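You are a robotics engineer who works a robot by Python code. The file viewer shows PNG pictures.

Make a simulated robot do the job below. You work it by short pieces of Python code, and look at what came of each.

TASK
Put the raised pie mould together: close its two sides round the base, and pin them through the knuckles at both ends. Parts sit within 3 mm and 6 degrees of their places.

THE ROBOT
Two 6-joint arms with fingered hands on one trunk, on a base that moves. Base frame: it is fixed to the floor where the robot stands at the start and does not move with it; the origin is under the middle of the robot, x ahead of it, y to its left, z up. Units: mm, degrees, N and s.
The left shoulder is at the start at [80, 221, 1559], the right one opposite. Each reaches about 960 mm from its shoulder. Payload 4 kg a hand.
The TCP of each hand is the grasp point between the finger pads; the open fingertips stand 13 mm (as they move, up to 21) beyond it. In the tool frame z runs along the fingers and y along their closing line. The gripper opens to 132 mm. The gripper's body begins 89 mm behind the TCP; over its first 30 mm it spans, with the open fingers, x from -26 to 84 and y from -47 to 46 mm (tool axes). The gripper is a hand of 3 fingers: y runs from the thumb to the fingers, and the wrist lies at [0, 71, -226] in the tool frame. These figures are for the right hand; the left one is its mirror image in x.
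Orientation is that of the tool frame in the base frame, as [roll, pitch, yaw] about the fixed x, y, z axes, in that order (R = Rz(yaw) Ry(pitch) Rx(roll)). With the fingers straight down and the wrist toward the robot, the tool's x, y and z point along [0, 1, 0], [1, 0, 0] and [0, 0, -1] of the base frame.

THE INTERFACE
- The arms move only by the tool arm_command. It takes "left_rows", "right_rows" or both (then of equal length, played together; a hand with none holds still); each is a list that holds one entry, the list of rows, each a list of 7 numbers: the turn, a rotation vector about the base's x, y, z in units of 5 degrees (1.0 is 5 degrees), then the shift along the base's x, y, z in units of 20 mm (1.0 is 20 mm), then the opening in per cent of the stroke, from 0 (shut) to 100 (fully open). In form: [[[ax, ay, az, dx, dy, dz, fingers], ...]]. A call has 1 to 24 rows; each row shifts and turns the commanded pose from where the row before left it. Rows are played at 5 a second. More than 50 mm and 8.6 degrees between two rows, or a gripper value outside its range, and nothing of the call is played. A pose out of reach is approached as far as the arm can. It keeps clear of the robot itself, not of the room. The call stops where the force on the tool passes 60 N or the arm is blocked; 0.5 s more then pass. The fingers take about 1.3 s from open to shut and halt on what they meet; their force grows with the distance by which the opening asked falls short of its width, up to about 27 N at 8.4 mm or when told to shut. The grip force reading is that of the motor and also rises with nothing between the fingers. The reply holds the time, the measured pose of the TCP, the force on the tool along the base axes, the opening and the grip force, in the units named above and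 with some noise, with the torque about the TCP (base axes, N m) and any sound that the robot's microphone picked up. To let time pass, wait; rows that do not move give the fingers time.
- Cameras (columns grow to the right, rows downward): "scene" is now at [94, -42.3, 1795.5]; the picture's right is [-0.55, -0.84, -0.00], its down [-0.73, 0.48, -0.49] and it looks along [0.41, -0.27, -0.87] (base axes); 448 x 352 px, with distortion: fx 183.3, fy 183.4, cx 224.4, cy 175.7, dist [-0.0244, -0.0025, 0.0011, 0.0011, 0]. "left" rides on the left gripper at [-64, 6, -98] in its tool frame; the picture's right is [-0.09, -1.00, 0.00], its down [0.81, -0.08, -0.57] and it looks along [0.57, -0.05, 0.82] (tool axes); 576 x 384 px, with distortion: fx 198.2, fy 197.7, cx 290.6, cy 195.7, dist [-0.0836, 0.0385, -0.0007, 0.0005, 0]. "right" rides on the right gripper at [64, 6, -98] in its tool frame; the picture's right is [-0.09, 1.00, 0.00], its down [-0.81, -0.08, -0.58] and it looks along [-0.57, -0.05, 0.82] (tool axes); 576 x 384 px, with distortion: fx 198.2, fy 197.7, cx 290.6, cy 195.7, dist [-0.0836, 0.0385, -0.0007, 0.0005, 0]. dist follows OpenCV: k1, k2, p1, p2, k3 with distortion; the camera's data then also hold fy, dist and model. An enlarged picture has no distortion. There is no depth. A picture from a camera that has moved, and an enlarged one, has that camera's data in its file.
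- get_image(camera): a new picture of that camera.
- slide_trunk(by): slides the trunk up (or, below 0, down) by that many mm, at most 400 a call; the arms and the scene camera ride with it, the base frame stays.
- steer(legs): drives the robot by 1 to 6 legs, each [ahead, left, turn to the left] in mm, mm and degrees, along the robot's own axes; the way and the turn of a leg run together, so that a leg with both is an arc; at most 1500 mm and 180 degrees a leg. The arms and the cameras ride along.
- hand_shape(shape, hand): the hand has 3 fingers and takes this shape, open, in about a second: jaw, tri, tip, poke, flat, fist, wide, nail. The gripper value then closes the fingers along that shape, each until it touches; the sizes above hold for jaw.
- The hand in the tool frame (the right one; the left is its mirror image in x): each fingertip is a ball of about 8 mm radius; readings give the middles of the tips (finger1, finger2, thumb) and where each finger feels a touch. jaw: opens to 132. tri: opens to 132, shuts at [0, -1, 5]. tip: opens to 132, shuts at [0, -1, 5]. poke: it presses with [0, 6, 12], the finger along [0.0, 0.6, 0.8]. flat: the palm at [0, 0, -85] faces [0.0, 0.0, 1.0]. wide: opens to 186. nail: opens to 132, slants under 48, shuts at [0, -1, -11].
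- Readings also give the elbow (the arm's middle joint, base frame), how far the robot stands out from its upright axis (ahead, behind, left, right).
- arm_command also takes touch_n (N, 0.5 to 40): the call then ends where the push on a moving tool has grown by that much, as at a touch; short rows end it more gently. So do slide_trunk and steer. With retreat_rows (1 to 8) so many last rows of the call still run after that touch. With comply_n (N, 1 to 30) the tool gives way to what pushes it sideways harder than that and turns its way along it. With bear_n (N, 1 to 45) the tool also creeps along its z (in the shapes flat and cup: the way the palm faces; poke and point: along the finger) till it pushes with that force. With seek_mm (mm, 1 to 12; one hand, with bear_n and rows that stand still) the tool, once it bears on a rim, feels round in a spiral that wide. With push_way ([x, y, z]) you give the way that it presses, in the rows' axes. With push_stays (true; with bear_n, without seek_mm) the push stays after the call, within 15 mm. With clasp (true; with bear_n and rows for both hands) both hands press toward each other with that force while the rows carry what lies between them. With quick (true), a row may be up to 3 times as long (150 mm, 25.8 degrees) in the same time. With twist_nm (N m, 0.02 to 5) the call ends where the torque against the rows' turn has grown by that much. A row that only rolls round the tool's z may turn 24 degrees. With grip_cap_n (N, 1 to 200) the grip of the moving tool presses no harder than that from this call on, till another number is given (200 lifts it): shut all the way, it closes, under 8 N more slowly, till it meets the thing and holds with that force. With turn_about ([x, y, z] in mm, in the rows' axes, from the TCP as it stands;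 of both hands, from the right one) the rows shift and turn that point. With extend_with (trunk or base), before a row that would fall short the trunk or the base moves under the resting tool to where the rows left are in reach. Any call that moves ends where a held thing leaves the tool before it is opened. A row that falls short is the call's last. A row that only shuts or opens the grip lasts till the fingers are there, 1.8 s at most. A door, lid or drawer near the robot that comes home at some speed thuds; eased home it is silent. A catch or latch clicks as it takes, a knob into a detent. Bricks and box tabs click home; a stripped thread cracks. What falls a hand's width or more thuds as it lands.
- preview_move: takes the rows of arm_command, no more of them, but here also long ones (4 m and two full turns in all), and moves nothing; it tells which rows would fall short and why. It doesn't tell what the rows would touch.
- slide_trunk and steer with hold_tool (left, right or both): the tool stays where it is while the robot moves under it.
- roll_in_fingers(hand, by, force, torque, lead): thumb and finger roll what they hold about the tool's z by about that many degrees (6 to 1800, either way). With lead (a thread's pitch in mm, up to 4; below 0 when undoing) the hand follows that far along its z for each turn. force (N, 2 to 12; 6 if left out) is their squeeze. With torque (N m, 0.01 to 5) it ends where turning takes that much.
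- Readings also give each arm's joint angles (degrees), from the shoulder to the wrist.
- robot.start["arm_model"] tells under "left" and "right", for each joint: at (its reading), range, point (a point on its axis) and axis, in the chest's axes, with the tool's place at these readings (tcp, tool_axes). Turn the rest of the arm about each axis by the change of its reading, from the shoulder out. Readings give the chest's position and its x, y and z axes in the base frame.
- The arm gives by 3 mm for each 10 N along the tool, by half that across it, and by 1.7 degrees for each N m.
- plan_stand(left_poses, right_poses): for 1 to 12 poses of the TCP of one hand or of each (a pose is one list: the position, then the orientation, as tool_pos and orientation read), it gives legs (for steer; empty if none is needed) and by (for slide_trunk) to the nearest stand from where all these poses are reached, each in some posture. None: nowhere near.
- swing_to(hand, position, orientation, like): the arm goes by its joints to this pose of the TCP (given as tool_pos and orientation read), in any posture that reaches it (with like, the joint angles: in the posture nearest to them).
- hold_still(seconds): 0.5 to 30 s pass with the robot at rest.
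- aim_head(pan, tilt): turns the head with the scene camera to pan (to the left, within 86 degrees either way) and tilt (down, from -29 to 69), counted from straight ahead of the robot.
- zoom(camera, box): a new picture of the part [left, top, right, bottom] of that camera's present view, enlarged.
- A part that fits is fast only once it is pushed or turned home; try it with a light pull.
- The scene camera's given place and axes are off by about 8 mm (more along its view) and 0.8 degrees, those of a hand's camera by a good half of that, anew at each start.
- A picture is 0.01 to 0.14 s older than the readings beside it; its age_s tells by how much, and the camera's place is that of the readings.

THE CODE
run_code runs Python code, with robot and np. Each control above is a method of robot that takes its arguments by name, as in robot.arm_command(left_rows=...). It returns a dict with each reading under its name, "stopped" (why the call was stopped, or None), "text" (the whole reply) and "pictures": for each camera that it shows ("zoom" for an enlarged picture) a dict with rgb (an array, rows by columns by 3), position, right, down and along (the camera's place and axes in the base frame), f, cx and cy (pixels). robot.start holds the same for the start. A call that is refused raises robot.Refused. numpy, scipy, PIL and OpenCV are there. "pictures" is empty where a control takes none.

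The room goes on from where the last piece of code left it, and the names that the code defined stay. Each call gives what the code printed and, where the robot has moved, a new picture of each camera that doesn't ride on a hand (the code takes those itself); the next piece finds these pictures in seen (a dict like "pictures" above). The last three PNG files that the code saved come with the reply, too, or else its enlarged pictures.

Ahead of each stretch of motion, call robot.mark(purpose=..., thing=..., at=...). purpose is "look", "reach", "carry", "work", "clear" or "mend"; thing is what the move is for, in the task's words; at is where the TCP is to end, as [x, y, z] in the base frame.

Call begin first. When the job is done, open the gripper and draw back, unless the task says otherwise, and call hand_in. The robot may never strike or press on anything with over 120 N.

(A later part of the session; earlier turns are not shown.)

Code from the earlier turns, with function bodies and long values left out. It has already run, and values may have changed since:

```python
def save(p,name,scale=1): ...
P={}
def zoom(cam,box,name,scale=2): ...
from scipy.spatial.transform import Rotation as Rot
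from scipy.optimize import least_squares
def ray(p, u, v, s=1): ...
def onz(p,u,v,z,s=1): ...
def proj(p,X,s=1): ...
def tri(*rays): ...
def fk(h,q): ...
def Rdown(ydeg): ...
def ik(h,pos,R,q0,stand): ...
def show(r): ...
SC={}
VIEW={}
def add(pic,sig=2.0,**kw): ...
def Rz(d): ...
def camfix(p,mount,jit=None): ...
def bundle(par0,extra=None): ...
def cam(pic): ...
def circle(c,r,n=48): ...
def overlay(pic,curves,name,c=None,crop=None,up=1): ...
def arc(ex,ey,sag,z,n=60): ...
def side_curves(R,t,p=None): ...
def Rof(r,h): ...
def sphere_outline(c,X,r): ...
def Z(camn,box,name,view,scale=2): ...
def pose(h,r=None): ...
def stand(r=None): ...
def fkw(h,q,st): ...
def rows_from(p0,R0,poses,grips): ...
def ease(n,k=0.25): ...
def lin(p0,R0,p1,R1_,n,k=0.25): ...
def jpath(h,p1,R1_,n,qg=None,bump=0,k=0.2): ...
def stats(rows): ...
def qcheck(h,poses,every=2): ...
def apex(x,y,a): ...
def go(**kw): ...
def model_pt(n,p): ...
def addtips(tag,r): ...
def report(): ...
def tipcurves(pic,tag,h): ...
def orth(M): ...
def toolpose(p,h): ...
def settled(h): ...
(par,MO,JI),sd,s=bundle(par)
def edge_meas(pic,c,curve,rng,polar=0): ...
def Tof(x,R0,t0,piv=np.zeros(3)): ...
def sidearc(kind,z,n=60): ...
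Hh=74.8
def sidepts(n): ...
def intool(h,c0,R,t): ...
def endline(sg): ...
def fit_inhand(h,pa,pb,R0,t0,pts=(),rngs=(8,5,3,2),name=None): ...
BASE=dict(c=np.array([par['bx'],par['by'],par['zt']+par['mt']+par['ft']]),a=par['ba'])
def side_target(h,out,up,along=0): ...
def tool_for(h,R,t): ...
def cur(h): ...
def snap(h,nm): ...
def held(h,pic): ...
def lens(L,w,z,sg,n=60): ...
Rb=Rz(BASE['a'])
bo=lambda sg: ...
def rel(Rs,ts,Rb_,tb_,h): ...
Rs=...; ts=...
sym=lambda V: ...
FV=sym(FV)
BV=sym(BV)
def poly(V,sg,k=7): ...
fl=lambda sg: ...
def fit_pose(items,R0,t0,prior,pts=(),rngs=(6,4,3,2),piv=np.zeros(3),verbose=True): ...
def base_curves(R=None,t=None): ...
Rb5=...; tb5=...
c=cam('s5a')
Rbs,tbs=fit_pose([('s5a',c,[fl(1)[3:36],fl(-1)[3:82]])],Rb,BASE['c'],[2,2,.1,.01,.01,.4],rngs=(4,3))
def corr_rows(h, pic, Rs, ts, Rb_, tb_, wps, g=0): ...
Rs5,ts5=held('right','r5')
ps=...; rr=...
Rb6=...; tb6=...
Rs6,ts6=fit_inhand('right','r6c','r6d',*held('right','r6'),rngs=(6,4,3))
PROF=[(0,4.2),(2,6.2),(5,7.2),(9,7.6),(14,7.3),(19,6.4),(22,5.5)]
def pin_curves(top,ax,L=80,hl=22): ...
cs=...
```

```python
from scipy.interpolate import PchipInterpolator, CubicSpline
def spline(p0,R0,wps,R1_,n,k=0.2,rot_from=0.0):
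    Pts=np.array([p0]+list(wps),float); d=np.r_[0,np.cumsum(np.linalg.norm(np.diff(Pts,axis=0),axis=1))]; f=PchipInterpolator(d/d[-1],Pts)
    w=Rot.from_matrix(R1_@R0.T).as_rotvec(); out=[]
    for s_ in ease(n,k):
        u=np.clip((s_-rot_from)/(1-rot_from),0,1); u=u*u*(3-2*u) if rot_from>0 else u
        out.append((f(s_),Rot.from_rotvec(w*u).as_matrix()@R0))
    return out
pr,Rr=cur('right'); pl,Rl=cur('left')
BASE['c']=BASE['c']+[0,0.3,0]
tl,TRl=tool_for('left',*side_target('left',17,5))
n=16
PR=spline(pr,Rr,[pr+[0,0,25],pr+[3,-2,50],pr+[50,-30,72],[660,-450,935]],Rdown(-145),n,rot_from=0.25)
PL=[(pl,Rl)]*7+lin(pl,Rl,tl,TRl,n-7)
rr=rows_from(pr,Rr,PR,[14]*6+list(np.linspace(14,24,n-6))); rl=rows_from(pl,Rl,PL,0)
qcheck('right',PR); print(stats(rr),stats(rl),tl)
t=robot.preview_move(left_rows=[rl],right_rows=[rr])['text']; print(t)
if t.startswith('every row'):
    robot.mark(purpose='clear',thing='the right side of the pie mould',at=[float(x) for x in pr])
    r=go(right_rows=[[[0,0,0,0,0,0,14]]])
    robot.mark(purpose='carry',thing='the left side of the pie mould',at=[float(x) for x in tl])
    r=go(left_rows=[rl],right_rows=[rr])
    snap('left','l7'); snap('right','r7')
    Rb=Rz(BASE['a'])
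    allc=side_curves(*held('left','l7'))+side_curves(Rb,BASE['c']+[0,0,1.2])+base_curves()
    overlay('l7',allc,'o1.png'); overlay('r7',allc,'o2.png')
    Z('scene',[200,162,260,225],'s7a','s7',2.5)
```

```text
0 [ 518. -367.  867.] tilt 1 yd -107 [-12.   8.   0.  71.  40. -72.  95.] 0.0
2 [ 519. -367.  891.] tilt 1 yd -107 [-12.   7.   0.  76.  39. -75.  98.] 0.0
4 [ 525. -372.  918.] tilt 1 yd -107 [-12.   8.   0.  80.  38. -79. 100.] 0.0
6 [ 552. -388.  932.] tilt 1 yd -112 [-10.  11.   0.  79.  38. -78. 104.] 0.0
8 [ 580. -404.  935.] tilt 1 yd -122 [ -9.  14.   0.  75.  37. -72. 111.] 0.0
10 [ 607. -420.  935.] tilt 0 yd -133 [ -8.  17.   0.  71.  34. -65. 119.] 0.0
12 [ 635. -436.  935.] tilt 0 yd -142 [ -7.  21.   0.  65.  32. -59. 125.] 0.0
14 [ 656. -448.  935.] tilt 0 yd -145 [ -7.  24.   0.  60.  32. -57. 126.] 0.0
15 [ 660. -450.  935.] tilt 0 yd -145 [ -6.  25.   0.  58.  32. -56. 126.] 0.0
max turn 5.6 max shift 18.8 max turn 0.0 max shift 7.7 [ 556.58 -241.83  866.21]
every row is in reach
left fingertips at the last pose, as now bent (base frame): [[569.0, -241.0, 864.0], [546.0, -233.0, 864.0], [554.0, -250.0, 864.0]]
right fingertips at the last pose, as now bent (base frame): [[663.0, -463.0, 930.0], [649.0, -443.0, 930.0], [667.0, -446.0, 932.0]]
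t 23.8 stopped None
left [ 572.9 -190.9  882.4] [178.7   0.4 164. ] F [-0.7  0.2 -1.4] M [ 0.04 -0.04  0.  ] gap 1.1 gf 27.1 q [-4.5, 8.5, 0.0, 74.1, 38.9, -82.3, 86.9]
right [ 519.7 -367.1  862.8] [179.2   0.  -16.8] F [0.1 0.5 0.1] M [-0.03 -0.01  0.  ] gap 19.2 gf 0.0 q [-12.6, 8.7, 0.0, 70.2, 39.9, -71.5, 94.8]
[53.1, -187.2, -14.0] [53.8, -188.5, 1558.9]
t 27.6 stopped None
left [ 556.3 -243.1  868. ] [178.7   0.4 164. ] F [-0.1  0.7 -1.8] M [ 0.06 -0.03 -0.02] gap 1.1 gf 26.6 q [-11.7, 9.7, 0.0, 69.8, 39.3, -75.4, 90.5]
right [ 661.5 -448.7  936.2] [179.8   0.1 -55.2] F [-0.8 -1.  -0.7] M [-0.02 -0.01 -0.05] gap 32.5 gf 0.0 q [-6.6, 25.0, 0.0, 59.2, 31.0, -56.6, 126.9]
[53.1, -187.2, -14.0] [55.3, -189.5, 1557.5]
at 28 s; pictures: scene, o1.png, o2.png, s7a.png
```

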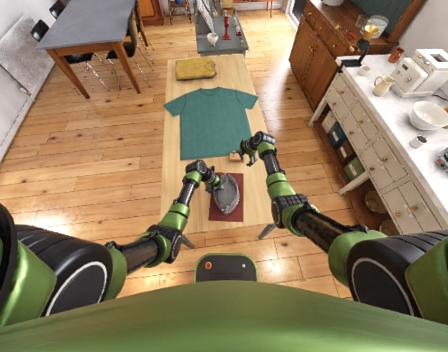

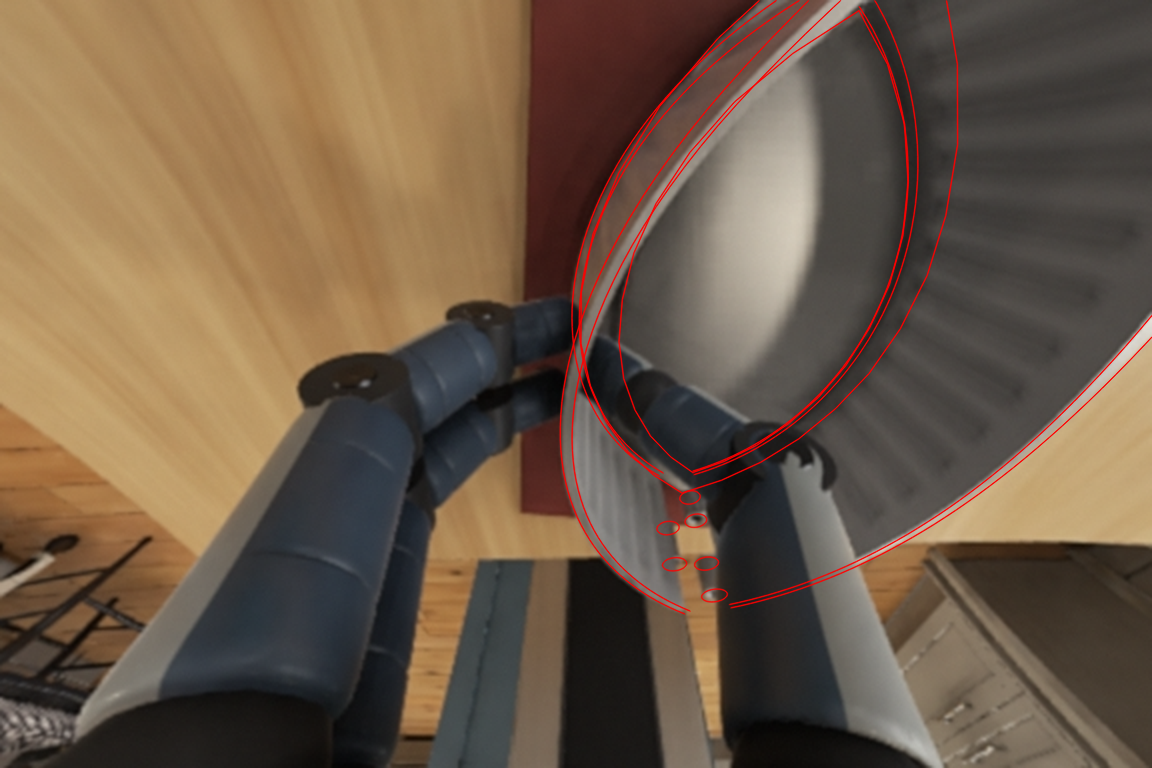

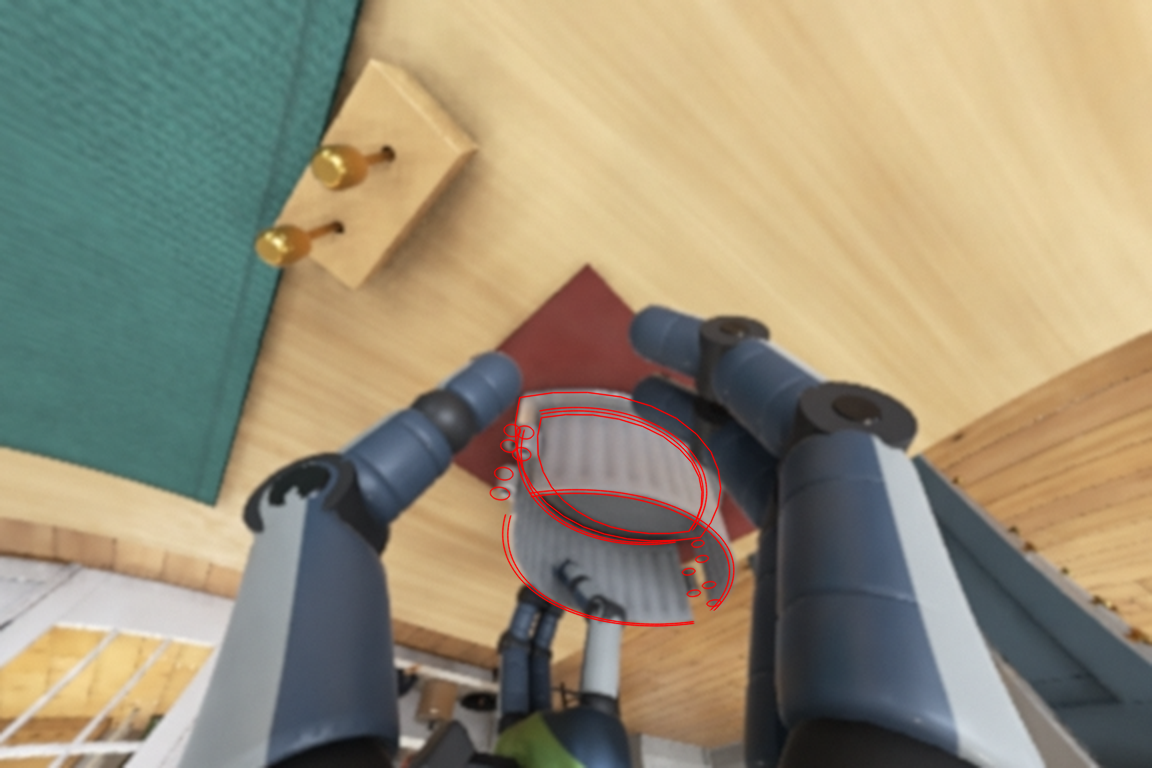

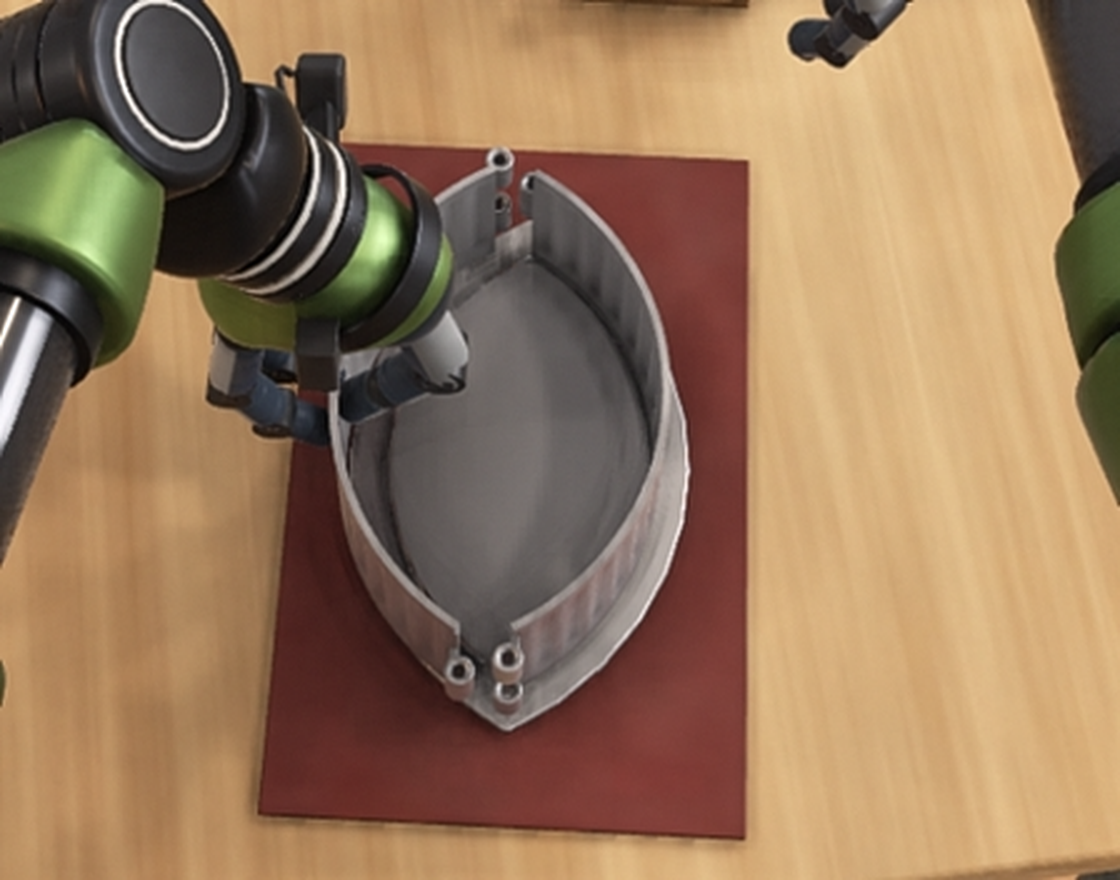

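```python
Z('left',[255,215,405,315],'l7a','l7'); Z('left',[255,0,465,140],'l7b','l7'); Z('left',[400,130,576,300],'l7c','l7')
Z('right',[230,185,410,320],'r7a','r7'); Z('right',[225,200,305,265],'r7b','r7'); Z('right',[320,258,395,320],'r7c','r7')
for k in ('l7a','r7a','r7b'): save(P[k],k+'.png',2)
```

```text
at 28 s; pictures: l7a.png, r7a.png, r7b.png
```

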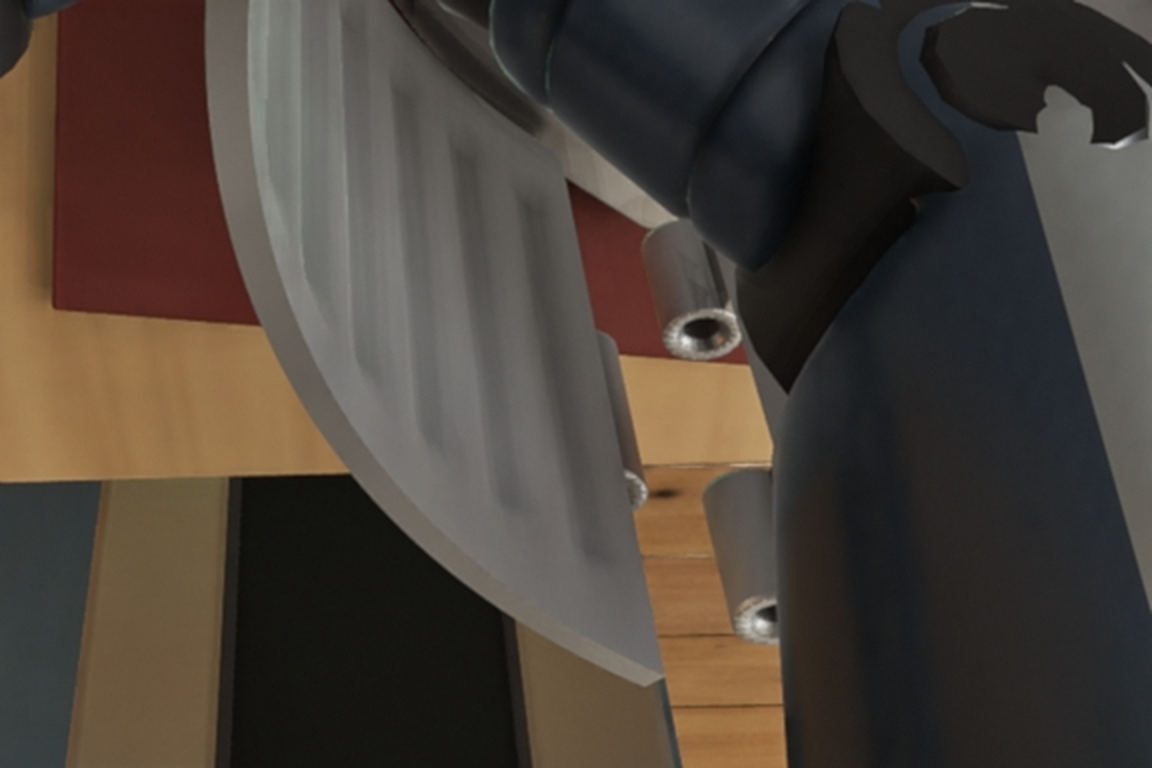

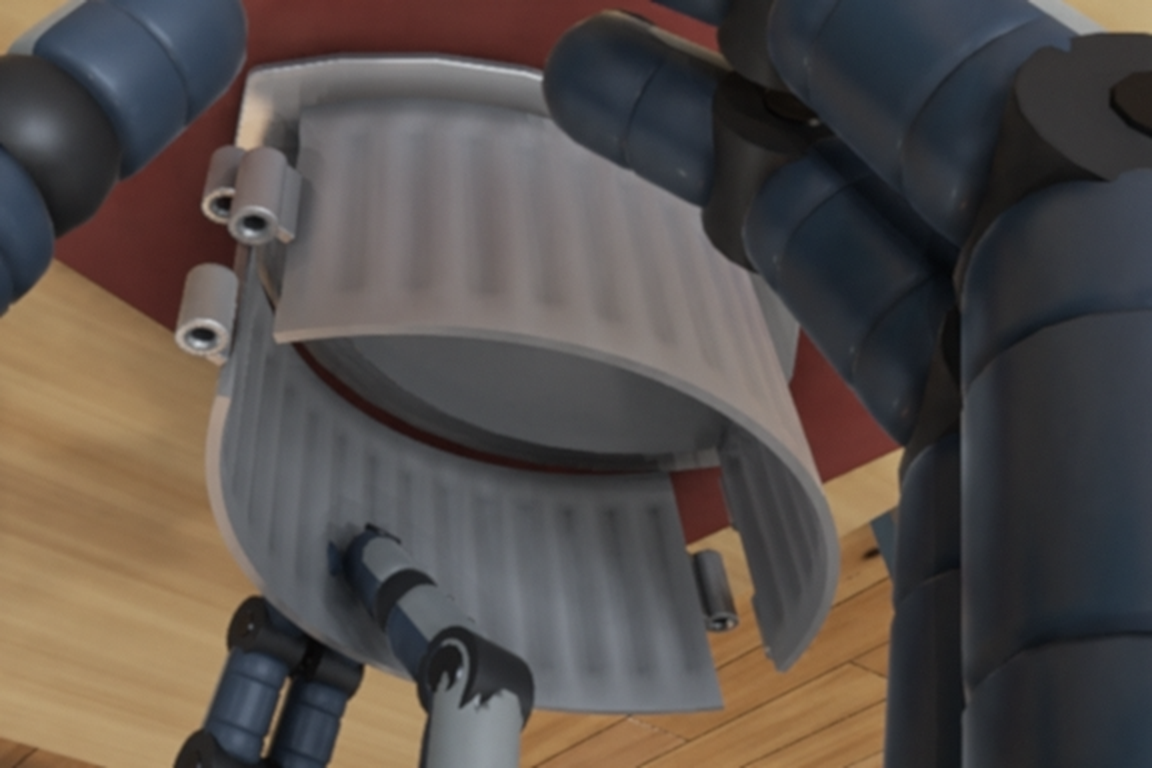

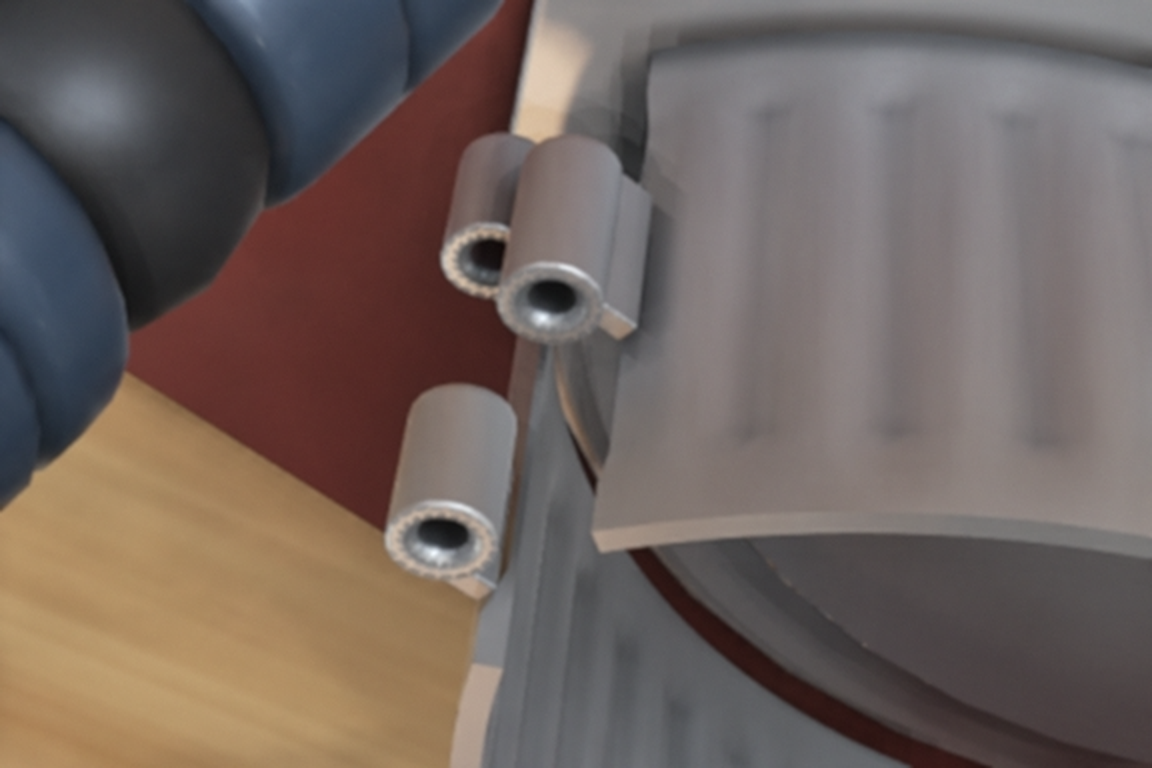

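```python
def joint(bodies,edges,pts,rngs=(5,3,2),jsd=(1,1,1,.15,.15,.15),verbose=True):
    # bodies: name->(R0,t0,prior6,piv); edges: (pic,body,[curves]); pts: (pic,body,local,uv,sig)
    bn=list(bodies); pics=sorted({e[0] for e in edges}|{p[0] for p in pts}); vs=sorted({VIEW[p][1] for p in pics})
    prior=np.r_[np.concatenate([bodies[b][2] for b in bn]),np.tile(jsd,len(vs))].astype(float); x=np.zeros(len(prior))
    def un(x):
        T={b:Tof(x[6*i:6*i+6],bodies[b][0],bodies[b][1],np.array(bodies[b][3],float)) for i,b in enumerate(bn)}
        C={p:camfix(P[p],MO[VIEW[p][0]],x[6*(len(bn)+vs.index(VIEW[p][1])):][:6]) for p in pics}
        return T,C
    def run(M,x):
        def f(x):
            T,C=un(x); res=[x/prior]
            for pic,b,Xl,uv,sg in pts: res.append((proj(C[pic],T[b][0]@np.array(Xl,float)+T[b][1],SC[pic])[0]-uv)/sg)
            for pic,b,Xl,uv,nn,w in M:
                e=np.sum((proj(C[pic],Xl@T[b][0].T+T[b][1])-uv)*nn,1)*w/0.8
                res.append(0.6*np.sign(e)*1.5*np.sqrt(np.log1p((e/1.5)**2)))
            return np.concatenate(res)
        return least_squares(f,x)
    if pts: s=run([],x); x=s.x
    for rng in rngs:
        T,C=un(x); M=[]
        for pic,b,curves in edges:
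            for cv in curves:
                m=edge_meas(pic,C[pic],cv@T[b][0].T+T[b][1],rng)
                if m: M.append((pic,b,cv[[a[0] for a in m]],np.array([a[1] for a in m]),np.array([a[2] for a in m]),np.array([a[3] for a in m])))
        s=run(M,x); x=s.x
    if verbose:
        print(dict(zip(bn+vs,x.reshape(-1,6).round(2).tolist())))
        print('pts res',s.fun[len(x):len(x)+2*len(pts)].round(1),'med',np.median(np.abs(s.fun)).round(2))
    return un(x)
ti=sidearc('in',Hh,90); to=sidearc('out',Hh,90); bi=sidearc('in',0,90); bo_=sidearc('out',0,90)
piv=(0,-40,40)
bodies=dict(B=(Rb,BASE['c'],[.5,.5,.3,.02,.02,.2],(0,0,0)),R=(Rb,BASE['c']+[0,0,1.2],[1,1,.5,.1,.1,.5],piv),L=(*held('left','l7'),[2,2,2,1,1,2],piv))
sp=sidepts
pts=[('l7a','L',sp('ft'),(653,681),3),('l7a','L',sp('fb'),(563,157),4),('l7a','R',sp('l'),(702,333),3),('l7a','R',sp('u'),(777,619),5),
('r7b','R',sp('s'),(550,302),3),('r7b','L',sp('u'),(442,540),3),('r7b','L',sp('l'),(490,260),4),('r7b','R',sp('ft'),(598,541),4),
('r7a','L',sp('s'),(721,622),2),('r7a','R',sp('nt'),(781,669),4),('r7a','L',sp('ft'),(722,709),3),
('s7a','L',sp('u'),(500,158),1.5),('s7a','L',sp('s'),(459,669),1.5),('s7a','R',sp('u'),(507,657),1.5),('s7a','R',sp('l'),(507,692),2)]
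edges=[('l7a','L',[ti[52:],to[50:],endline(1)]),('l7b','L',[ti[:44],to[:44]]),('l7c','R',[ti[18:60],to[18:60]]),
('r7a','R',[ti[3:88],to[3:30]]),('s7a','R',[ti[2:88],to[2:88]]),('s7a','B',[fl(1)[2:44],fl(-1)[1:8]]),('r7a','B',[fl(1)[58:83]])]
T,C=joint(bodies,edges,pts)
_=rel(*T['R'],*T['B'],'right'); _=rel(*T['L'],*T['B'],'left'); _=rel(*T['L'],*T['R'],'left')
allc=side_curves(*T['L'])+side_curves(*T['R'])+base_curves(*T['B'])
overlay('r7a',allc,'o1.png',c=C['r7a']); overlay('s7a',allc,'o2.png',c=C['s7a'])
```

```text
{'B': [-0.26, -0.29, -0.11, 0.0, 0.0, -0.02], 'R': [-0.18, -0.15, 0.11, -0.01, 0.05, -0.14], 'L': [-0.12, 0.24, 0.53, 0.16, -0.45, -1.26], 'l7': [0.13, 0.79, 0.84, -0.05, -0.04, -0.05], 'r7': [0.88, 0.62, 0.31, 0.13, -0.14, -0.06], 's7': [0.27, -0.17, -0.54, -0.01, 0.0, -0.0]}
pts res [ 0.4  0.2 -0.8 -0.8 -0.6 -0.7 -0.1 -0.3 -0.3 -0.  -0.3  0.   0.1 -0.4 -0.2  0.3 -0.3  0.6 -0.3  0.7  0.5 -0.1  0.4  0.5  0.2  0.1  0.   0.1 -0.1 -1.4] med 0.1
right side centre in base frame [0.11 0.14 1.4 ] rot [-0.02  0.05 -0.13]
left side centre in base frame [-0.29 16.2   5.5 ] rot [ 0.43 -0.61 -1.37]
left side centre in base frame [-0.43 16.06  4.11] rot [ 0.46 -0.66 -1.24]
at 28 s; pictures: o1.png, o2.png
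```

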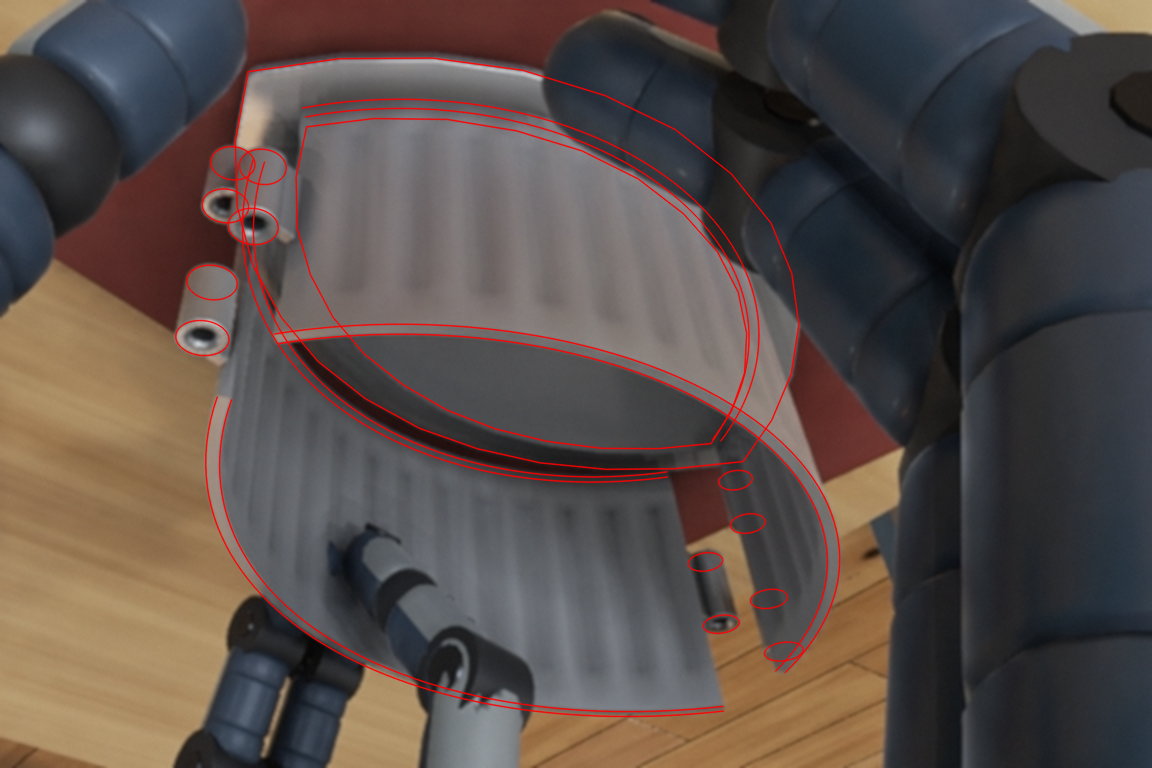

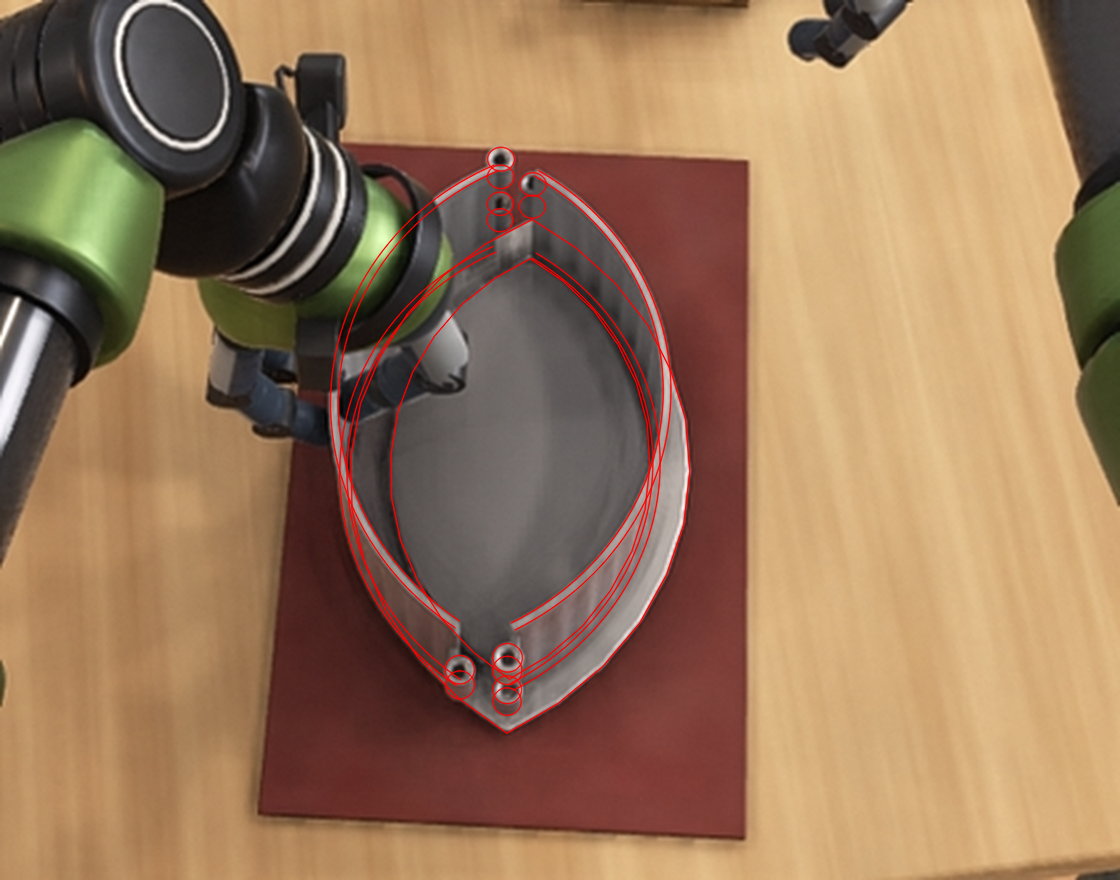

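```python
def corr_rows2(h,ptool,Rtool,Rs,ts,Rb_,tb_,wps,g=0):
    Ri,ti_=Rtool.T@Rs,Rtool.T@(ts-ptool); poses=[]
    for al,out,up in wps:
        R=Rb_@(Rz(180) if h=='left' else np.eye(3)); t=tb_+R@[0,-out,up]+Rb_@[al,0,0]
        Rt=R@Ri.T; poses.append((t-Rt@ti_,Rt))
    return rows_from(ptool,Rtool,poses,g),poses
pl,Rl=toolpose(P['l7'],'left')
rl,ps=corr_rows2('left',pl,Rl,*T['L'],*T['R'],[(0,16,2.5),(0,15.3,1.2),(0,13.5,0.9),(0,11,0.9),(0,8,0.9),(0,5,0.9),(0,2.8,0.9),(0,1.3,0.9),(0,0.6,0.9)])
print(np.array(rl)*[5,5,5,20,20,20,1])
robot.mark(purpose='carry',thing='the left side of the pie mould',at=[float(x) for x in ps[-1][0]])
r=go(left_rows=[rl],touch_n=3)
snap('left','l8'); snap('right','r8')
Z('left',[255,0,465,140],'l8b','l8'); Z('left',[400,130,576,300],'l8c','l8'); Z('right',[230,185,410,320],'r8a','r8')
Z('left',[255,215,405,315],'l8a','l8'); Z('right',[225,200,305,265],'r8b','r8'); Z('scene',[200,162,260,225],'s8a','s8',2.5)
```

```text
[[-0.25  0.76  1.24 -0.06  0.39 -2.05  0.  ]
 [ 0.    0.    0.   -0.2  -0.67 -1.3   0.  ]
 [ 0.    0.    0.   -0.52 -1.72 -0.3   0.  ]
 [ 0.    0.    0.   -0.73 -2.39  0.    0.  ]
 [ 0.    0.    0.   -0.87 -2.87  0.    0.  ]
 [ 0.    0.    0.   -0.87 -2.87  0.    0.  ]
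 [ 0.    0.    0.   -0.64 -2.1   0.    0.  ]
 [ 0.    0.    0.   -0.44 -1.44  0.    0.  ]
 [ 0.    0.    0.   -0.2  -0.67  0.    0.  ]]
t 29.8 stopped None
left [ 550.6 -256.5  863. ] [179.1  -0.5 165.3] F [ 0.5 -0.7 -1. ] M [ 0.05  0.   -0.02] gap 1.4 gf 27.5 q [-13.4, 10.7, 0.0, 67.8, 40.0, -73.4, 92.6]
right [ 661.4 -448.9  936.2] [179.8   0.1 -55.2] F [-0.6  0.7  0. ] M [ 0.02  0.   -0.02] gap 32.5 gf 0.1 q [-6.6, 25.0, 0.0, 59.2, 31.0, -56.6, 126.9]
[53.1, -187.2, -14.0] [55.2, -189.6, 1557.5]
at 30 s; pictures: scene, l8a.png, r8b.png, s8a.png
```

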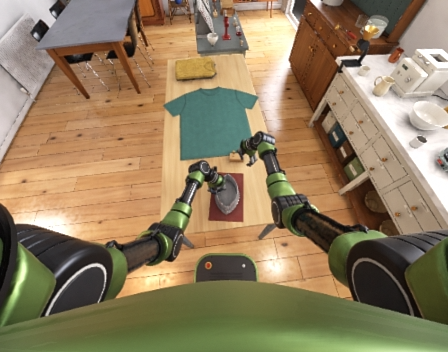

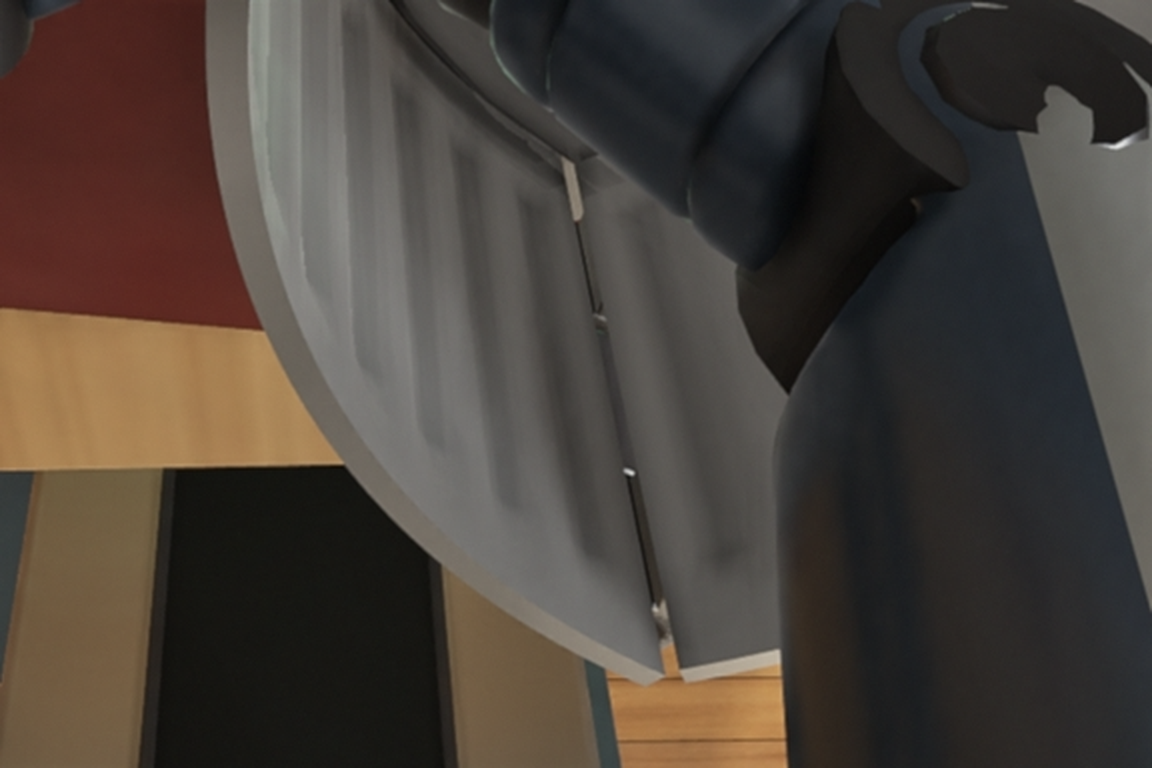

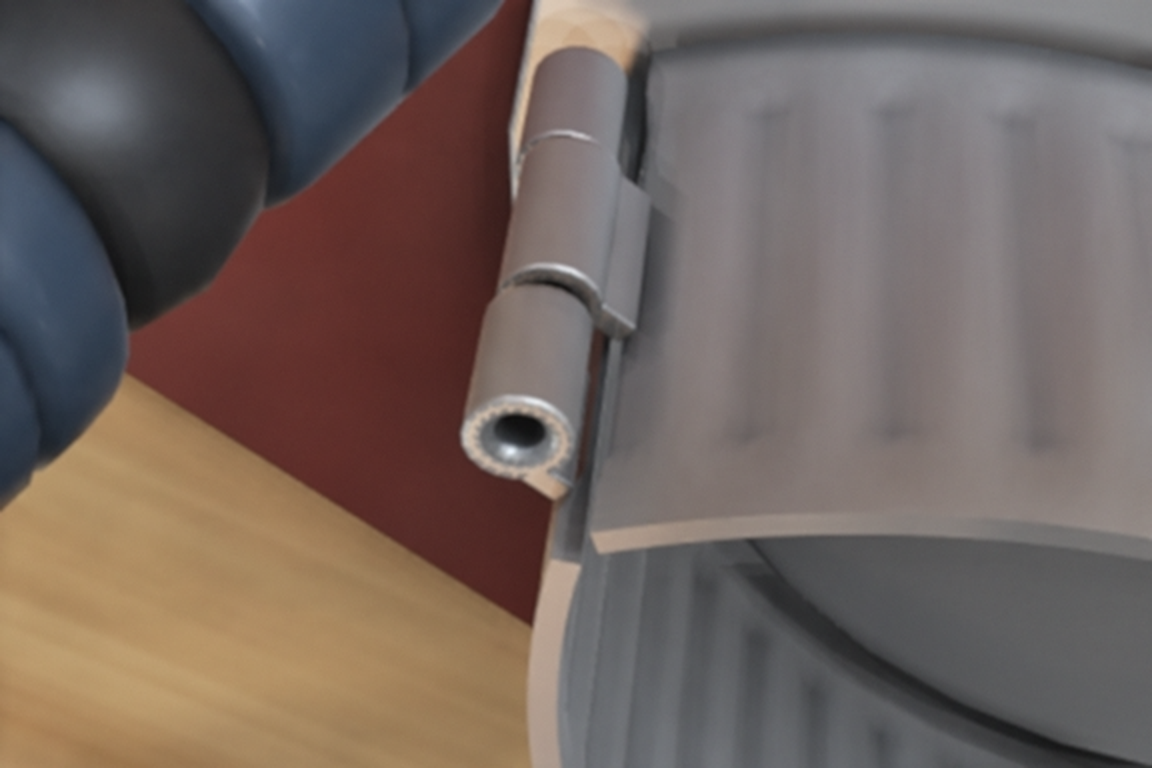

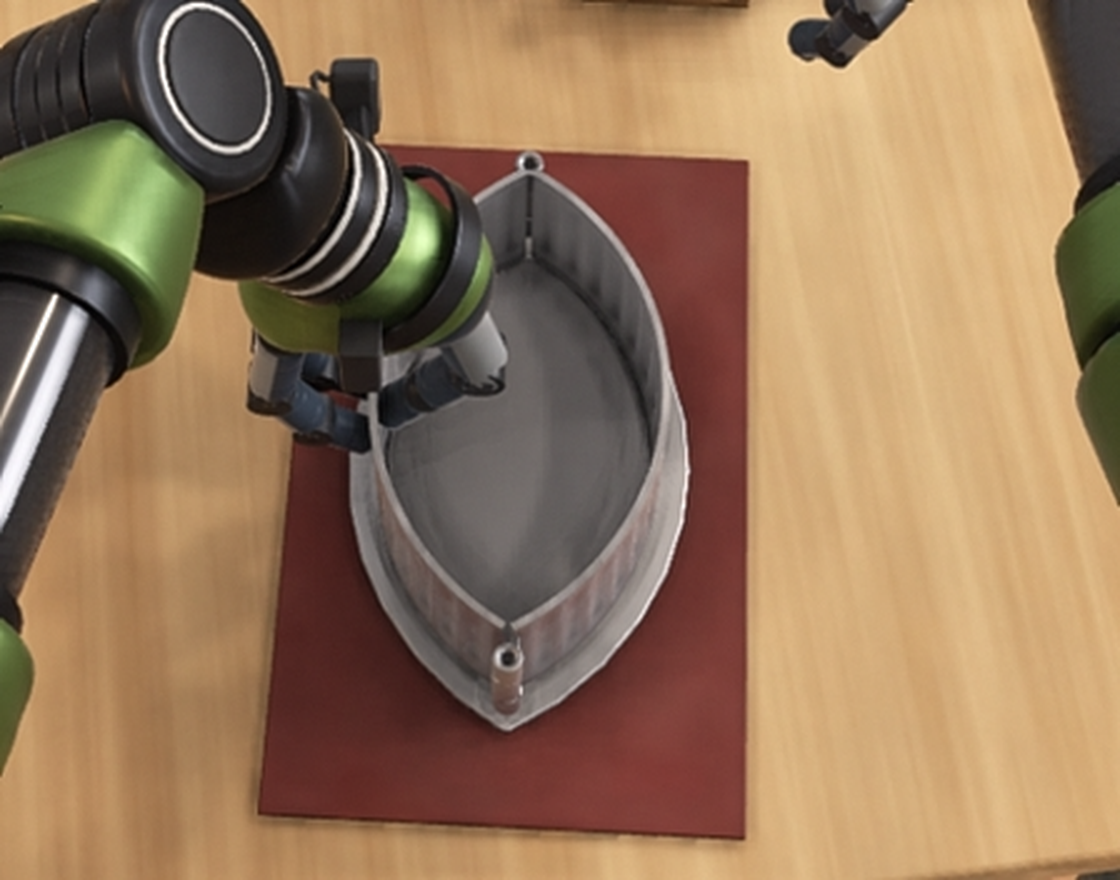

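```python
T7=T
bodies=dict(B=(*T7['B'],[.3,.3,.3,.02,.02,.1],(0,0,0)),R=(*T7['R'],[.3,.3,.3,.1,.1,.1],piv),L=(T7['R'][0]@Rz(180),T7['R'][1]+T7['R'][0]@[0,0.6,0.9],[2,2,2,1,1,1],piv))
pts=[('l8a','L',sp('ft'),(654,679),3),('l8a','L',sp('fb'),(563,157),4),('l8a','R',sp('nt'),(684,676),3),
('r8b','L',sp('u'),(517,436),3),('r8b','R',sp('ft'),(597,542),4),('r8b','L',sp('nt'),(566,562),4),('r8b','R',sp('s'),(550,302),4),
('s8a','L',sp('u'),(530,162),1.5),('s8a','R',sp('u'),(507,657),1.5)]
edges=[('l8a','L',[ti[52:],to[50:],endline(1)]),('l8b','L',[ti[:44],to[:44]]),('l8c','R',[ti[18:60],to[18:60]]),
('r8a','R',[ti[3:88],to[3:30]]),('r8a','L',[to[2:35],to[72:88]]),('s8a','R',[ti[2:88],to[2:88]]),('s8a','L',[ti[50:88]]),('s8a','B',[fl(1)[2:44],fl(-1)[1:40]]),('r8a','B',[fl(1)[58:83]])]
T,C=joint(bodies,edges,pts,rngs=(4,3,2))
_=rel(*T['R'],*T['B'],'right'); _=rel(*T['L'],*T['B'],'left'); Rx_,tx_=rel(*T['L'],*T['R'],'left')
print('far',Rx_@[104.7,0,40]+tx_-[104.7,0,40],'near',Rx_@[-104.7,0,40]+tx_-[-104.7,0,40])
allc=side_curves(*T['L'])+side_curves(*T['R'])
overlay('r8b',allc,'o1.png',c=C['r8b']); overlay('l8a',allc,'o2.png',c=C['l8a'])
```

```text
{'B': [-0.13, 0.12, -0.06, 0.0, -0.0, -0.0], 'R': [-0.07, -0.04, 0.14, -0.0, 0.01, 0.01], 'L': [-0.2, 0.13, -0.44, -0.1, 0.25, 0.28], 'l8': [1.07, -1.26, -0.26, -0.17, -0.04, -0.01], 'r8': [0.71, 0.46, 0.2, 0.18, -0.15, -0.07], 's8': [0.4, -0.13, -0.73, -0.03, 0.01, 0.03]}
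pts res [ 0.1  0.5 -0.9 -0.9 -0.8 -0.1  0.1  0.1 -0.5  0.3 -0.2  0.2 -0.6  0.2 -0.2  0.8 -0.2  0.1] med 0.09
right side centre in base frame [ 0.2  -0.01  1.58] rot [-0.03  0.06 -0.12]
left side centre in base frame [0.08 0.61 2.03] rot [-0.19  0.26  0.15]
left side centre in base frame [-0.12  0.62  0.45] rot [-0.16  0.2   0.27]
far [0.02 1.22 0.07] near [0.02 0.25 0.82]
at 30 s; pictures: o1.png, o2.png
```

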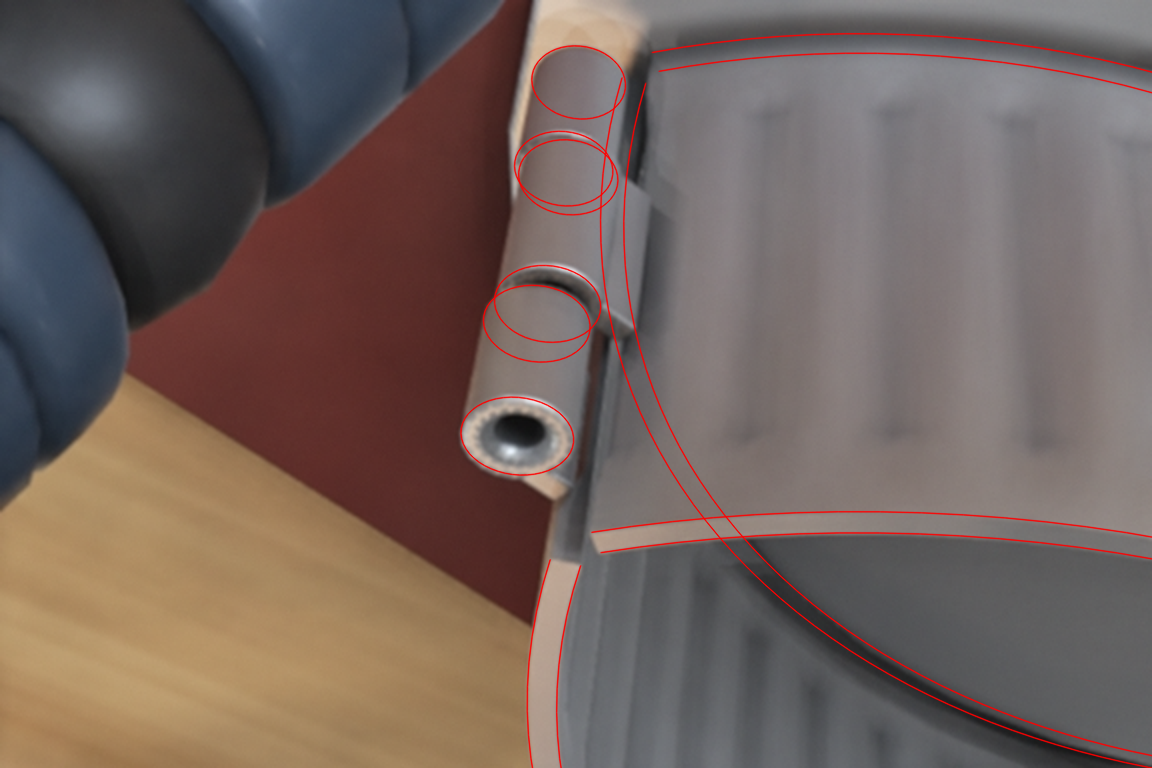

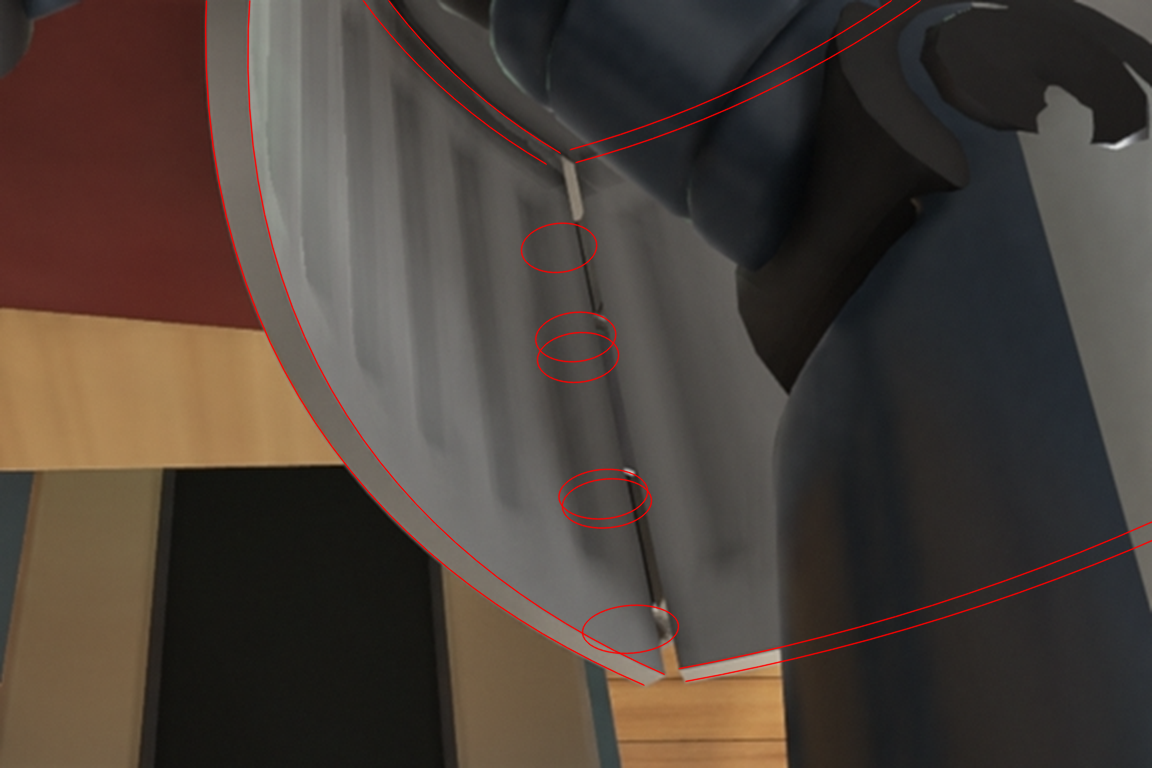

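```python
pl,Rl=toolpose(P['l8'],'left')
rl,ps=corr_rows2('left',pl,Rl,*T['L'],*T['R'],[(0,0.1,0.4),(0,0,-0.2),(0,0,-0.6)])
print(np.array(rl)*[5,5,5,20,20,20,1])
r=go(left_rows=[rl],touch_n=2.5)
T8=T
def meas_mould(tag,Lguess):
    snap('left','l'+tag); snap('right','r'+tag)
    Z('left',[255,0,465,140],'l%sb'%tag,'l'+tag); Z('left',[400,130,576,300],'l%sc'%tag,'l'+tag); Z('right',[230,185,410,320],'r%sa'%tag,'r'+tag)
    Z('left',[255,215,405,315],'l%sa'%tag,'l'+tag); Z('right',[225,200,305,265],'r%sb'%tag,'r'+tag); Z('scene',[200,162,260,225],'s%sa'%tag,'s'+tag,2.5)
meas_mould('9',None)
```

```text
[[ 0.1  -0.24 -0.27 -0.   -0.69  0.11  0.  ]
 [ 0.    0.    0.   -0.03 -0.1  -0.6   0.  ]
 [ 0.    0.    0.   -0.   -0.   -0.4   0.  ]]
t 30.9 stopped None
left [ 550.4 -256.8  862.6] [179.   -0.5 164.9] F [0.  0.9 0.6] M [ 0.03 -0.02  0.02] gap 1.5 gf 27.7 q [-13.4, 10.9, 0.0, 67.4, 40.0, -73.6, 92.2]
right [ 661.3 -448.9  936.3] [179.8   0.1 -55.2] F [-0.6  0.  -1.5] M [0.01 0.   0.01] gap 32.5 gf 0.2 q [-6.6, 25.0, 0.0, 59.2, 31.0, -56.6, 126.9]
[53.1, -187.2, -14.0] [55.1, -189.6, 1557.6]
at 31 s; pictures: scene, l9a.png, r9b.png, s9a.png
```

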